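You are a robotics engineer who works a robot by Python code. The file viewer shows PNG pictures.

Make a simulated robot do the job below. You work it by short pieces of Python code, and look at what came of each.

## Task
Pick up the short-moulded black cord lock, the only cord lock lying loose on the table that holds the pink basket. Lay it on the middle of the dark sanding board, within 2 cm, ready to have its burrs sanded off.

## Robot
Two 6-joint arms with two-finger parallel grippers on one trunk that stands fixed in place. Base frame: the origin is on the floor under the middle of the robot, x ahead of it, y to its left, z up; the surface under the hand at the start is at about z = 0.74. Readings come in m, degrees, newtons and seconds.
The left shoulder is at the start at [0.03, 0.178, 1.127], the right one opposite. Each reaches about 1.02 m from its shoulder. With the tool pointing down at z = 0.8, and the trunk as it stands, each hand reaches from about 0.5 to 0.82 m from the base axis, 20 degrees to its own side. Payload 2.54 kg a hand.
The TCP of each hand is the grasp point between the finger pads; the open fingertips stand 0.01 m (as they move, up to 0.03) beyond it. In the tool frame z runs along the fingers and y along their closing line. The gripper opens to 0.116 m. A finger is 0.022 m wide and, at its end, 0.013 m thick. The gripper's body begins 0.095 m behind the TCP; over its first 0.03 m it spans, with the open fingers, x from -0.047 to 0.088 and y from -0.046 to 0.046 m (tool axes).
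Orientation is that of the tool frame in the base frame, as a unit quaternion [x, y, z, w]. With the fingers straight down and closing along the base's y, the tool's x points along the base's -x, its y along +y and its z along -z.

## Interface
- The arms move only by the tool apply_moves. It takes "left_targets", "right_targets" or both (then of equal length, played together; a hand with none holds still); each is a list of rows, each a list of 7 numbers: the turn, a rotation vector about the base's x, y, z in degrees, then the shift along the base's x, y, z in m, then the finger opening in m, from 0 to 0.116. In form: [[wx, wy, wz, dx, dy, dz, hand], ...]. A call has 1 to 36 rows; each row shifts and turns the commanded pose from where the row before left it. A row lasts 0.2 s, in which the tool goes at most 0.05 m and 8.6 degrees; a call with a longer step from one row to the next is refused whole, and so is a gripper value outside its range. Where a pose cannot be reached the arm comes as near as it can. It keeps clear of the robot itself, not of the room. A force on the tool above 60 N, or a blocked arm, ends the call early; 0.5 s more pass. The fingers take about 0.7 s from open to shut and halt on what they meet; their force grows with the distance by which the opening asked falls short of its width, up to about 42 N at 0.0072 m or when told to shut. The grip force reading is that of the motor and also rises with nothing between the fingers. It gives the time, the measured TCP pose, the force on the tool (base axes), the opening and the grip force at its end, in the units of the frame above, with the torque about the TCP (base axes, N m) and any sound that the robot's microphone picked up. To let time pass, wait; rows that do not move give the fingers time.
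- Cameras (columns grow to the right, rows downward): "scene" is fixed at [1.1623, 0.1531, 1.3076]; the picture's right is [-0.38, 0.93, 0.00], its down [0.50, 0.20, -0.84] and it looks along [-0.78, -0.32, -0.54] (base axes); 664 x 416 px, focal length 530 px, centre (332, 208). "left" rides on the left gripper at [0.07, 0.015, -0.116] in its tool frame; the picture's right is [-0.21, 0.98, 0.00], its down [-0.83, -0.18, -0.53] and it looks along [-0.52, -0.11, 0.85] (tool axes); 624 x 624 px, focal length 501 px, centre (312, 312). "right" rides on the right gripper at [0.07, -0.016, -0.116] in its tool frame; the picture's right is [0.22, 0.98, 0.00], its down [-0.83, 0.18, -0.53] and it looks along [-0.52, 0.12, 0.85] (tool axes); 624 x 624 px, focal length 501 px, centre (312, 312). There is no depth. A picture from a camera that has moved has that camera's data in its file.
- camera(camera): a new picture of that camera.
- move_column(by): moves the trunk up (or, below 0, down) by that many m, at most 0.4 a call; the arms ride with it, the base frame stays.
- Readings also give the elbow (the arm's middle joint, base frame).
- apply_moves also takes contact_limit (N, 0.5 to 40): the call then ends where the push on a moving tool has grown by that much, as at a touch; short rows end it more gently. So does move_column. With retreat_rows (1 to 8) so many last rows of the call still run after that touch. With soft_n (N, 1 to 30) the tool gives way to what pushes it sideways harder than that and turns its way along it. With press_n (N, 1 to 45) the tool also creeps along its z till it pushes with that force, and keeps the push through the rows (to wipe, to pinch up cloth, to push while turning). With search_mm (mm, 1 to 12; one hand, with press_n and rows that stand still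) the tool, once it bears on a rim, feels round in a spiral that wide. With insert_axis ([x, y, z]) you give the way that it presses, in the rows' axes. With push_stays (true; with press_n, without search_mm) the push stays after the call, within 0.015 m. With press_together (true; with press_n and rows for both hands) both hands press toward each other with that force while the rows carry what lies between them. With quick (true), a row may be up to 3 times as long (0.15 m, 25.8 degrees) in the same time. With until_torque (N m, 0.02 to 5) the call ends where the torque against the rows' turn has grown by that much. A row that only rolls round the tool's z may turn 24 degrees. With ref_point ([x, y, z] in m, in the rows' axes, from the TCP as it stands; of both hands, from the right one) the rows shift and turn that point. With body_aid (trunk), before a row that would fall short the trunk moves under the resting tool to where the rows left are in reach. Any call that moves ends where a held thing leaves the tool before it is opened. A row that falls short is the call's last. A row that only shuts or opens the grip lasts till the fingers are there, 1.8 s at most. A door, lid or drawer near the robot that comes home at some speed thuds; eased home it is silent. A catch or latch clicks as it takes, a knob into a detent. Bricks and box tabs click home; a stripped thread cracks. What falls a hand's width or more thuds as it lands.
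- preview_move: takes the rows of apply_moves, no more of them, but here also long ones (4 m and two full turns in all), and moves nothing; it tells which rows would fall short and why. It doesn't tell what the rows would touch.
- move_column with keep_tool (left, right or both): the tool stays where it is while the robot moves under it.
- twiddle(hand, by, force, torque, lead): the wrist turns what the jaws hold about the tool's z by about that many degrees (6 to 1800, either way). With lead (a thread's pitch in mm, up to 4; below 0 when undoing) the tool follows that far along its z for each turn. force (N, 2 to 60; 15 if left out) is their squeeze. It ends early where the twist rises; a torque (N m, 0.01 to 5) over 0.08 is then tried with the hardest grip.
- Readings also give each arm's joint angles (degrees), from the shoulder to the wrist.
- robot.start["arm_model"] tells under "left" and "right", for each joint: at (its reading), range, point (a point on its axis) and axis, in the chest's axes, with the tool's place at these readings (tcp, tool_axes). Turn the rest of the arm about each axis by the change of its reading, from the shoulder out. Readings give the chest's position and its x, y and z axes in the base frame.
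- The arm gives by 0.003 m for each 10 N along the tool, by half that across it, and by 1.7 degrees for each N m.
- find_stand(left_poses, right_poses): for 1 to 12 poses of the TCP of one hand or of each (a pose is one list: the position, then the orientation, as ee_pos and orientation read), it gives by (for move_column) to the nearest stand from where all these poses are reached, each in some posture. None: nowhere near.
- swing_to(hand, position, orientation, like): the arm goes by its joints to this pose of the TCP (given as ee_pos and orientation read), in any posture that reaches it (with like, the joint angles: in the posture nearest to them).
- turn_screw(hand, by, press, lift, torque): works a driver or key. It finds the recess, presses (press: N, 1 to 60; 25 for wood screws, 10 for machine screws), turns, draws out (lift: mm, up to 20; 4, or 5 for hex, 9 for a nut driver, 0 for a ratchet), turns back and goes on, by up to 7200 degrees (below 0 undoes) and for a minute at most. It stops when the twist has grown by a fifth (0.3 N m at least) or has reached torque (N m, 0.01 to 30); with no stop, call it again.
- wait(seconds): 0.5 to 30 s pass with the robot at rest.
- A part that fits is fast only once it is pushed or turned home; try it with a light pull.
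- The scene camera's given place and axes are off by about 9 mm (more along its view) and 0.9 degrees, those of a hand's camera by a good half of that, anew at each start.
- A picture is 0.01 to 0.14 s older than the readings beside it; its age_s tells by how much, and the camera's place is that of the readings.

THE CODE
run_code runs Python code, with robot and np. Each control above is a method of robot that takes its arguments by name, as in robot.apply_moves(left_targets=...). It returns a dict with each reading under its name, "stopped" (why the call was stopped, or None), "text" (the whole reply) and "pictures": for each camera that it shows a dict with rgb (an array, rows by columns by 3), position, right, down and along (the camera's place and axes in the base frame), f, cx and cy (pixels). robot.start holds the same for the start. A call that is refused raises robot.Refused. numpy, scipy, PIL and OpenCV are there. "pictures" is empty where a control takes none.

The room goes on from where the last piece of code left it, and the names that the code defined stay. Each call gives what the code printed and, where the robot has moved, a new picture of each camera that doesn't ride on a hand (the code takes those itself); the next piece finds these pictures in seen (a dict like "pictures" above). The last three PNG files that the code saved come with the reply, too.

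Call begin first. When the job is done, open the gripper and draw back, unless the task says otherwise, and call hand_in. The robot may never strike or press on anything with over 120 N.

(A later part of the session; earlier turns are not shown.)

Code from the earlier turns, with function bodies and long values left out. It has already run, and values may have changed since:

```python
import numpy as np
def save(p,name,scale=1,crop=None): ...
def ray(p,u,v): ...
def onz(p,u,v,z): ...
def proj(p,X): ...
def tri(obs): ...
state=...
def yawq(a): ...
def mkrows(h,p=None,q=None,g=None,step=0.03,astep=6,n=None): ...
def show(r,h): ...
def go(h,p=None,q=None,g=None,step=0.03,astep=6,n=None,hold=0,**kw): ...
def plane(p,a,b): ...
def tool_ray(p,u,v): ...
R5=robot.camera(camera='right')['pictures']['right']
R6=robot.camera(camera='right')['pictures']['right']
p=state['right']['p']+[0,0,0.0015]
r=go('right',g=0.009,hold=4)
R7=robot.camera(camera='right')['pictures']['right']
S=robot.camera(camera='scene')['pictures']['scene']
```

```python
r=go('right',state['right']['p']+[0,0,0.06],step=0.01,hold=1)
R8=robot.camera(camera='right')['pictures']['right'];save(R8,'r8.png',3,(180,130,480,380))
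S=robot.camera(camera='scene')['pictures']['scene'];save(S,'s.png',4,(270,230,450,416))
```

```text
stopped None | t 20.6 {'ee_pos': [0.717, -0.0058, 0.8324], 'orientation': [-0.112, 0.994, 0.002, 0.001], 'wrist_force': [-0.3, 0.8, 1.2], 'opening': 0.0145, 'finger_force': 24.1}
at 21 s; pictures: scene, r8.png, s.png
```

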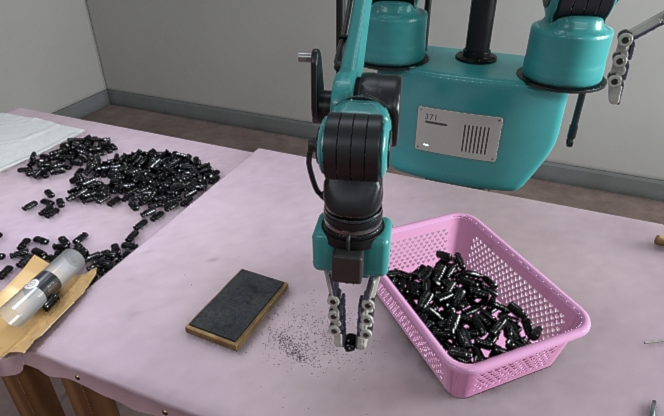

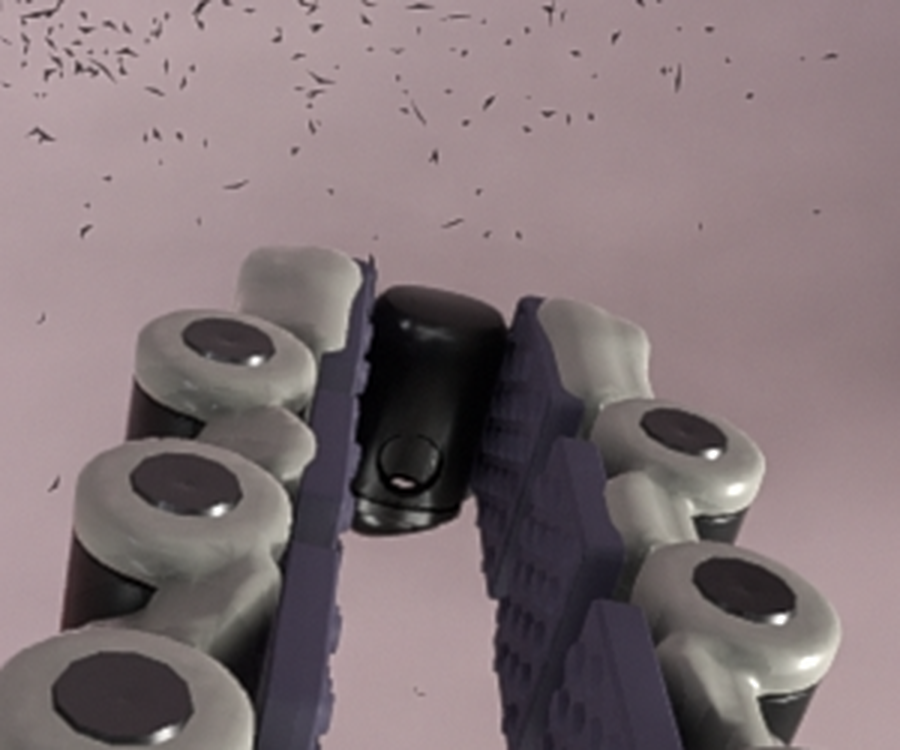

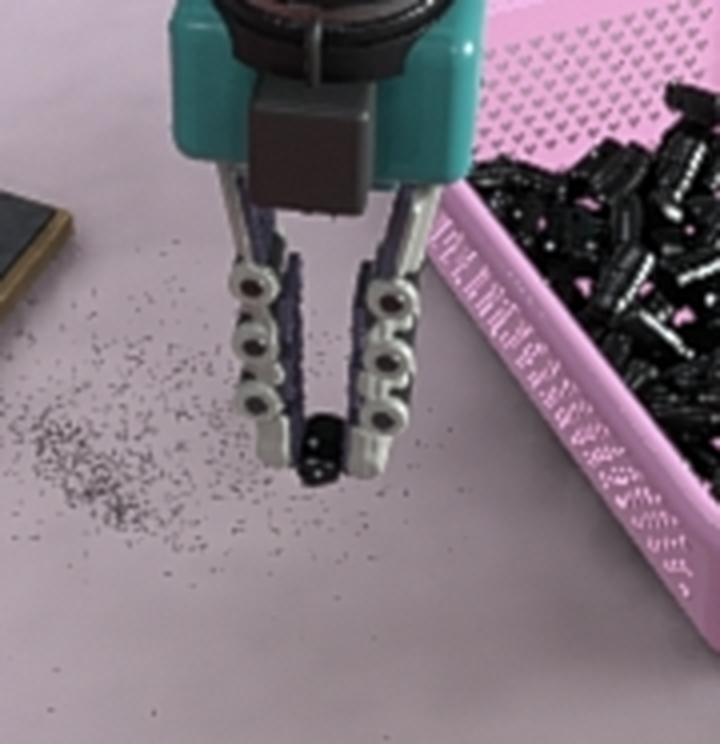

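```python
r=go('right',[0.662,-0.207,0.83],yawq(0),step=0.02,hold=1)
r=go('right',[0.662,-0.207,0.805],step=0.01,hold=2)
R9=robot.camera(camera='right')['pictures']['right'];save(R9,'r9.png')
S=robot.camera(camera='scene')['pictures']['scene'];save(S,'s.png',4,(160,200,340,380))
```

```text
stopped None | t 23.5 {'ee_pos': [0.662, -0.2076, 0.8303], 'orientation': [-0.002, 1.0, 0.003, 0.002], 'wrist_force': [-0.5, 0.5, -0.8], 'opening': 0.0145, 'finger_force': 24.5}
stopped None | t 24.6 {'ee_pos': [0.662, -0.2076, 0.8057], 'orientation': [-0.002, 1.0, 0.003, 0.002], 'wrist_force': [0.9, 0.3, 0.0], 'opening': 0.0145, 'finger_force': 24.3}
at 25 s; pictures: scene, r9.png, s.png
```

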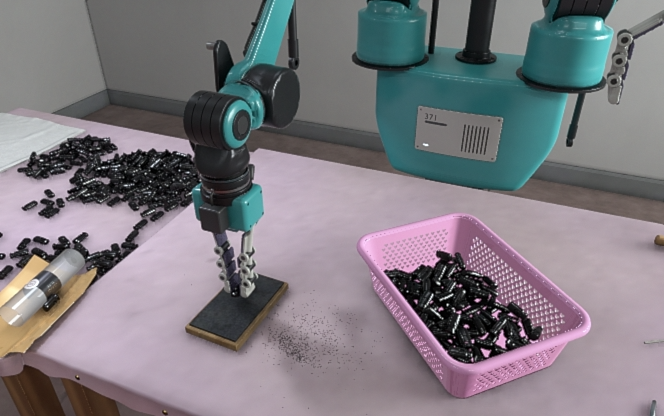

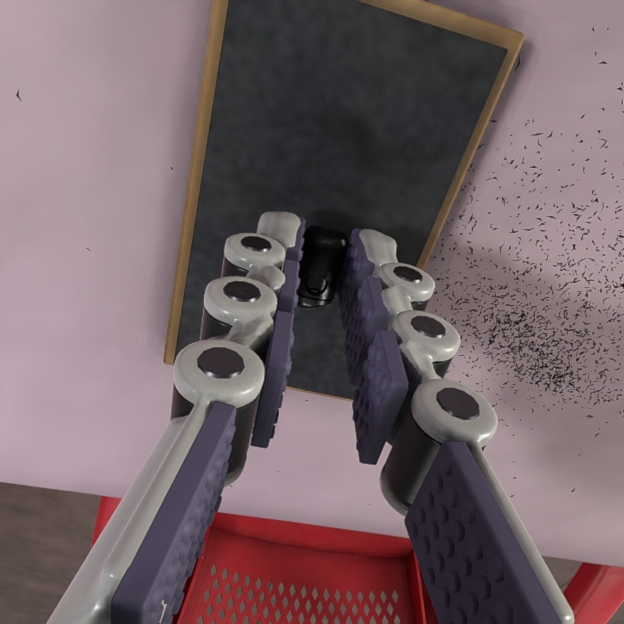

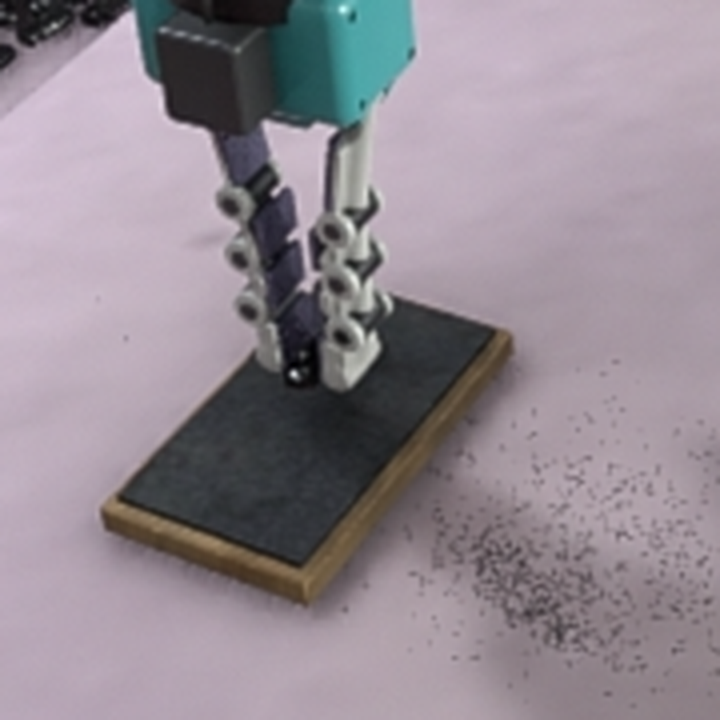

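```python
c=(onz(R9,522,36,0.753)+onz(R9,164,363,0.753))/2; print('board centre',c,'lock',onz(R9,322,266,0.8057-0.025))
r=go('right',[0.662,-0.207,0.775],step=0.0015,contact_limit=2.5)
R10=robot.camera(camera='right')['pictures']['right'];save(R10,'r10.png')
S=robot.camera(camera='scene')['pictures']['scene'];save(S,'s.png',4,(160,200,340,380))
```

```text
board centre [ 0.66088019 -0.20786407  0.753     ] lock [ 0.66055062 -0.20421176  0.7807    ]
stopped stopped in row 16 (right hand): the force on the tool changed by as much as was asked; the commanded pose now lies on the row's line, as far along as the tool got | t 28.3 {'ee_pos': [0.6609, -0.2071, 0.7869], 'orientation': [-0.002, 1.0, 0.003, 0.002], 'wrist_force': [-0.1, 0.4, 0.2], 'opening': 0.0145, 'finger_force': 23.8}
at 28 s; pictures: scene, r10.png, s.png
```

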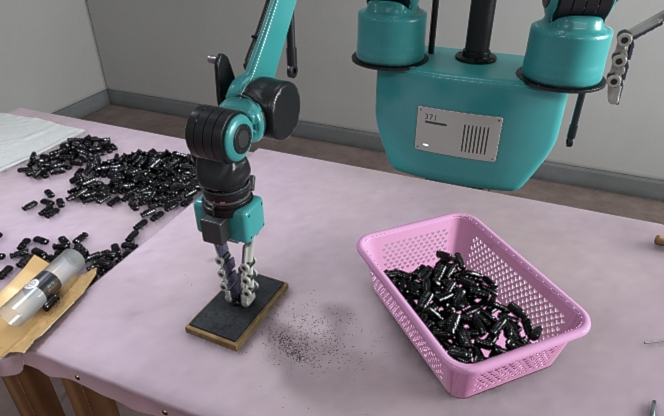

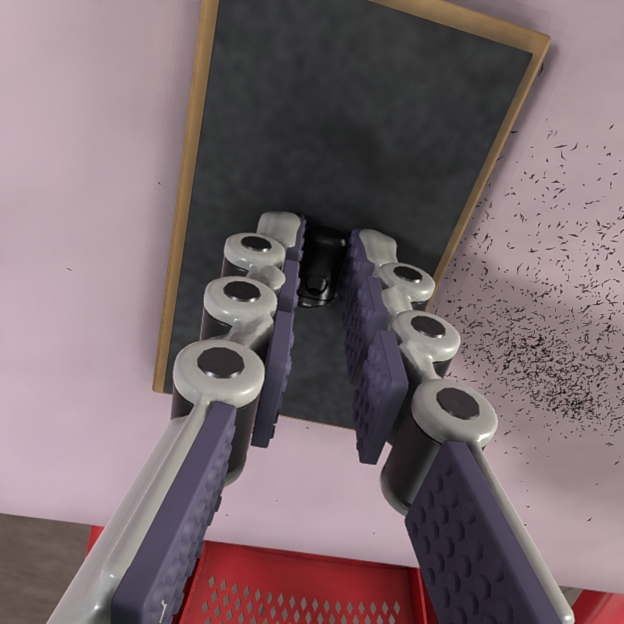

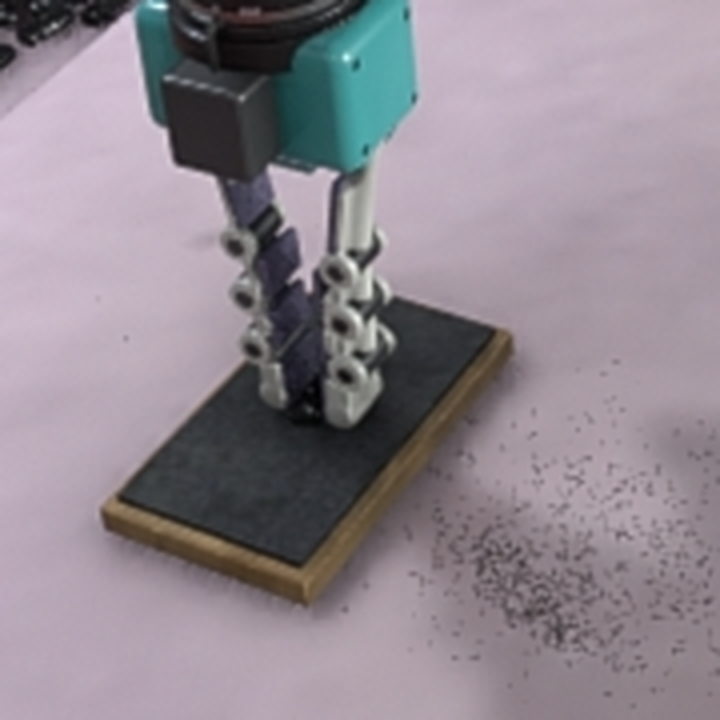

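```python
r=go('right',g=0.018,hold=2)
r=go('right',g=0.028,hold=2)
r=go('right',state['right']['p']+[0,0,0.04],step=0.008,hold=1)
r=go('right',[0.645,-0.207,0.90],g=0.08,step=0.02,hold=3)
R11=robot.camera(camera='right')['pictures']['right'];save(R11,'r11.png',1.5)
S=robot.camera(camera='scene')['pictures']['scene'];save(S,'s.png',4,(160,200,340,380))
```

```text
stopped None | t 29.1 {'ee_pos': [0.6615, -0.2085, 0.7857], 'orientation': [-0.002, 1.0, 0.003, 0.002], 'wrist_force': [-0.3, 0.0, 0.6], 'opening': 0.0183, 'finger_force': 0.0}
stopped None | t 30.3 {'ee_pos': [0.6627, -0.2083, 0.7884], 'orientation': [-0.002, 1.0, 0.003, 0.001], 'wrist_force': [-0.1, -0.9, 0.5], 'opening': 0.0278, 'finger_force': 0.4}
stopped None | t 32.0 {'ee_pos': [0.6627, -0.2078, 0.8275], 'orientation': [-0.002, 1.0, 0.003, 0.001], 'wrist_force': [-0.8, -0.3, 0.2], 'opening': 0.0278, 'finger_force': 0.1}
stopped None | t 33.5 {'ee_pos': [0.646, -0.2079, 0.8994], 'orientation': [-0.003, 1.0, 0.002, 0.0], 'wrist_force': [0.0, 0.2, 0.4], 'opening': 0.0804, 'finger_force': 0.0}
at 34 s; pictures: scene, r11.png, s.png
```

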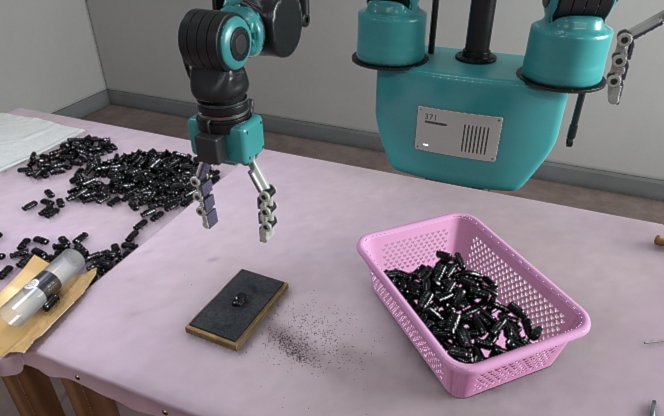

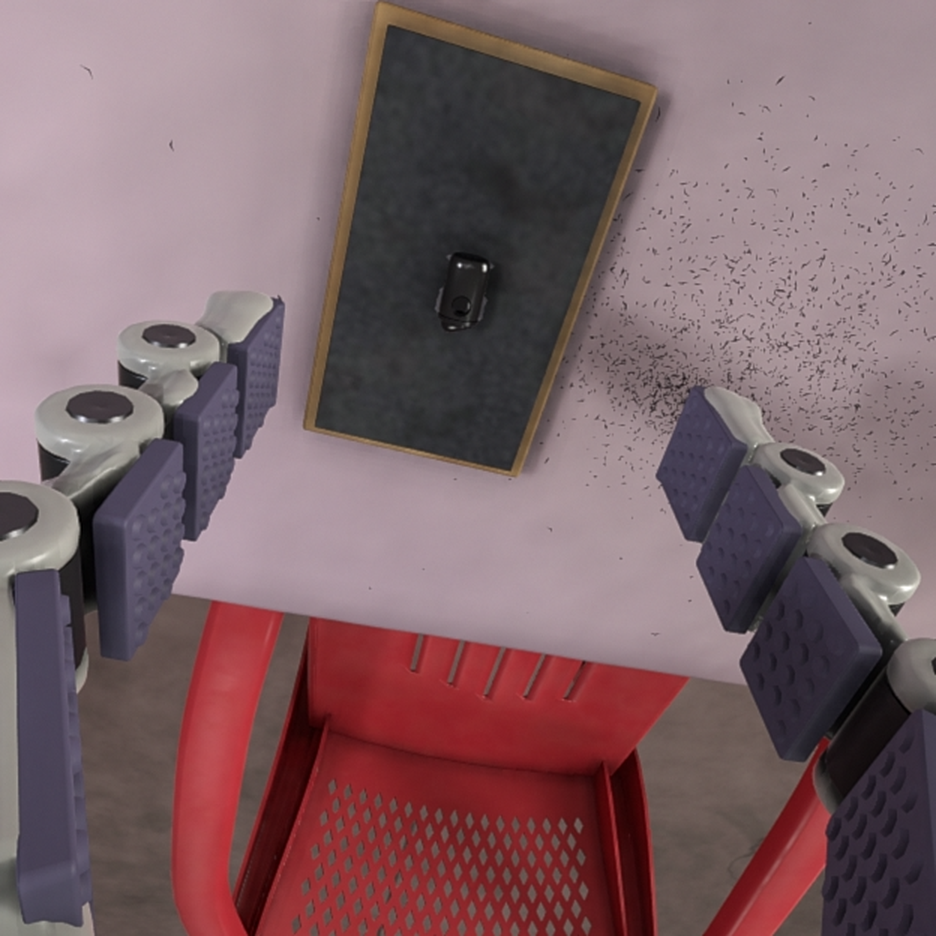

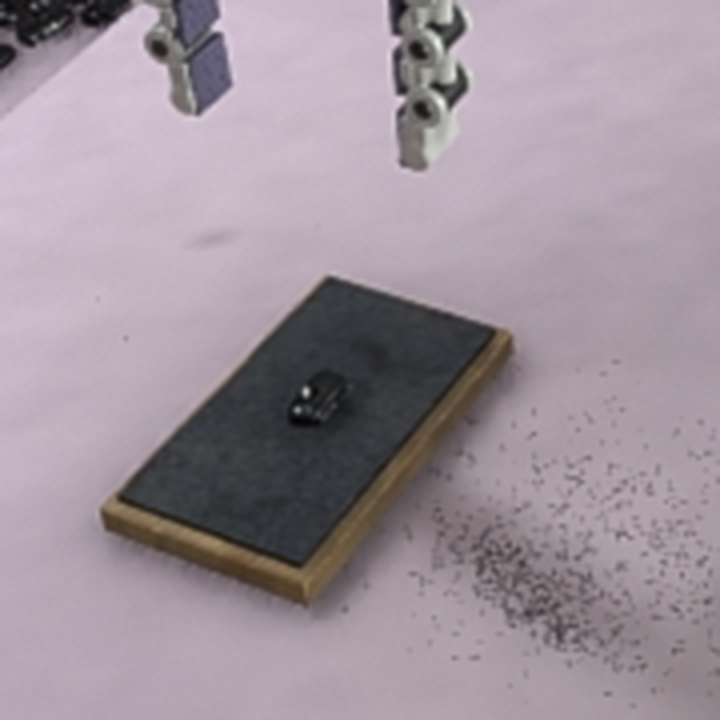

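```python
cs=[onz(R11,u/1.5,v/1.5,0.756) for u,v in [(388,24),(641,101),(512,471),(315,427)]]
c=np.mean(cs,0);l=onz(R11,464/1.5,291/1.5,0.761);print(c,l,np.linalg.norm((c-l)[:2]))
r=go('right',[0.50,-0.24,1.05],g=0.116,step=0.03,hold=2)
r=robot.wait(seconds=2)
S=robot.camera(camera='scene')['pictures']['scene'];save(S,'s.png',4,(160,200,340,380))
R12=robot.camera(camera='right')['pictures']['right'];save(R12,'r12.png')
```

```text
[ 0.66116712 -0.20660048  0.756     ] [ 0.66193533 -0.20478107  0.761     ] 0.0019749466648492178
stopped None | t 36.1 {'ee_pos': [0.4998, -0.2397, 1.0518], 'orientation': [-0.003, 1.0, 0.003, 0.002], 'wrist_force': [-0.3, 0.1, -0.6], 'opening': 0.1162, 'finger_force': 0.0}
at 38 s; pictures: scene, s.png, r12.png
```

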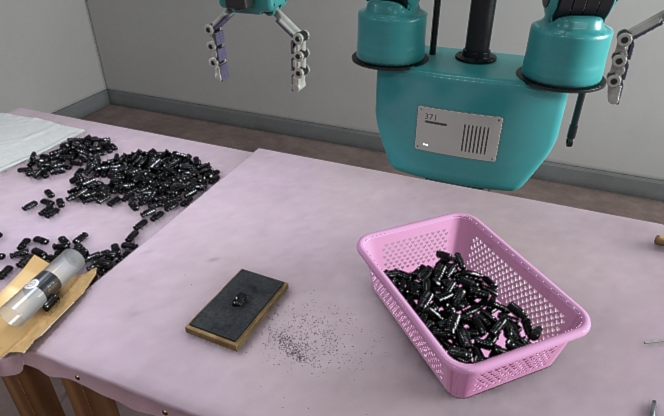

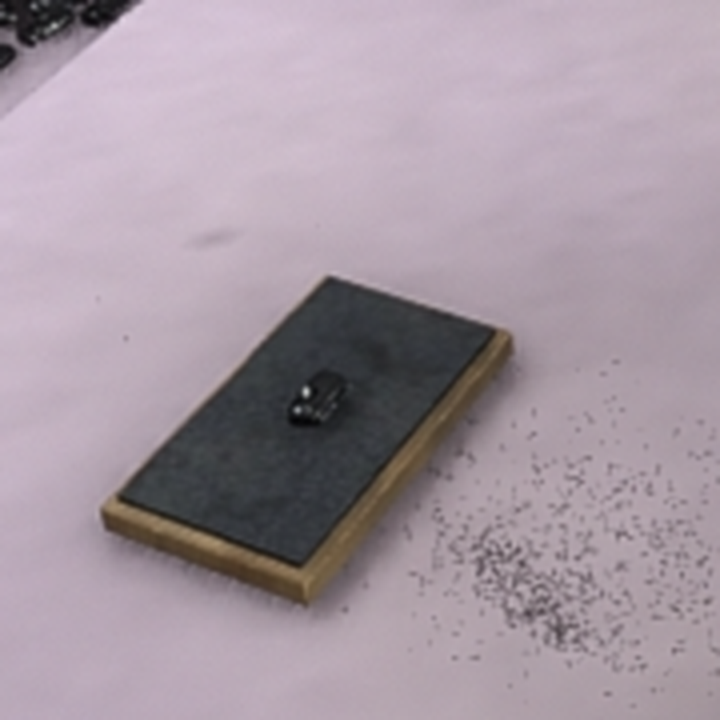

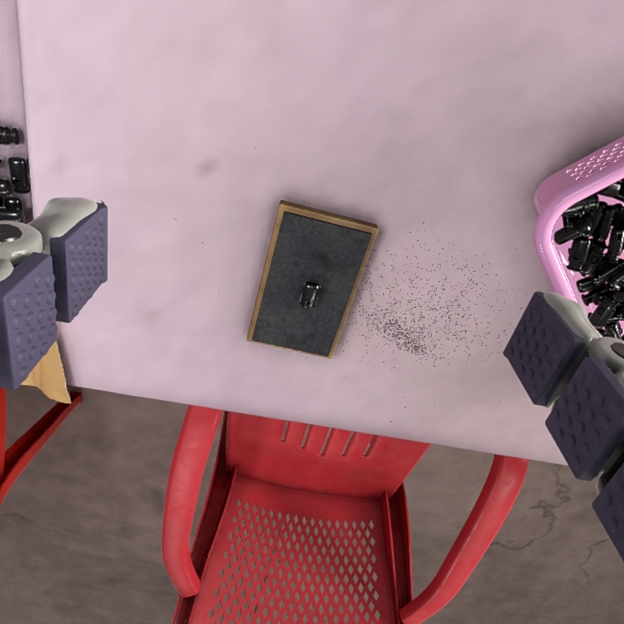

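Request:
hand_in()

```text
Handed in.
```

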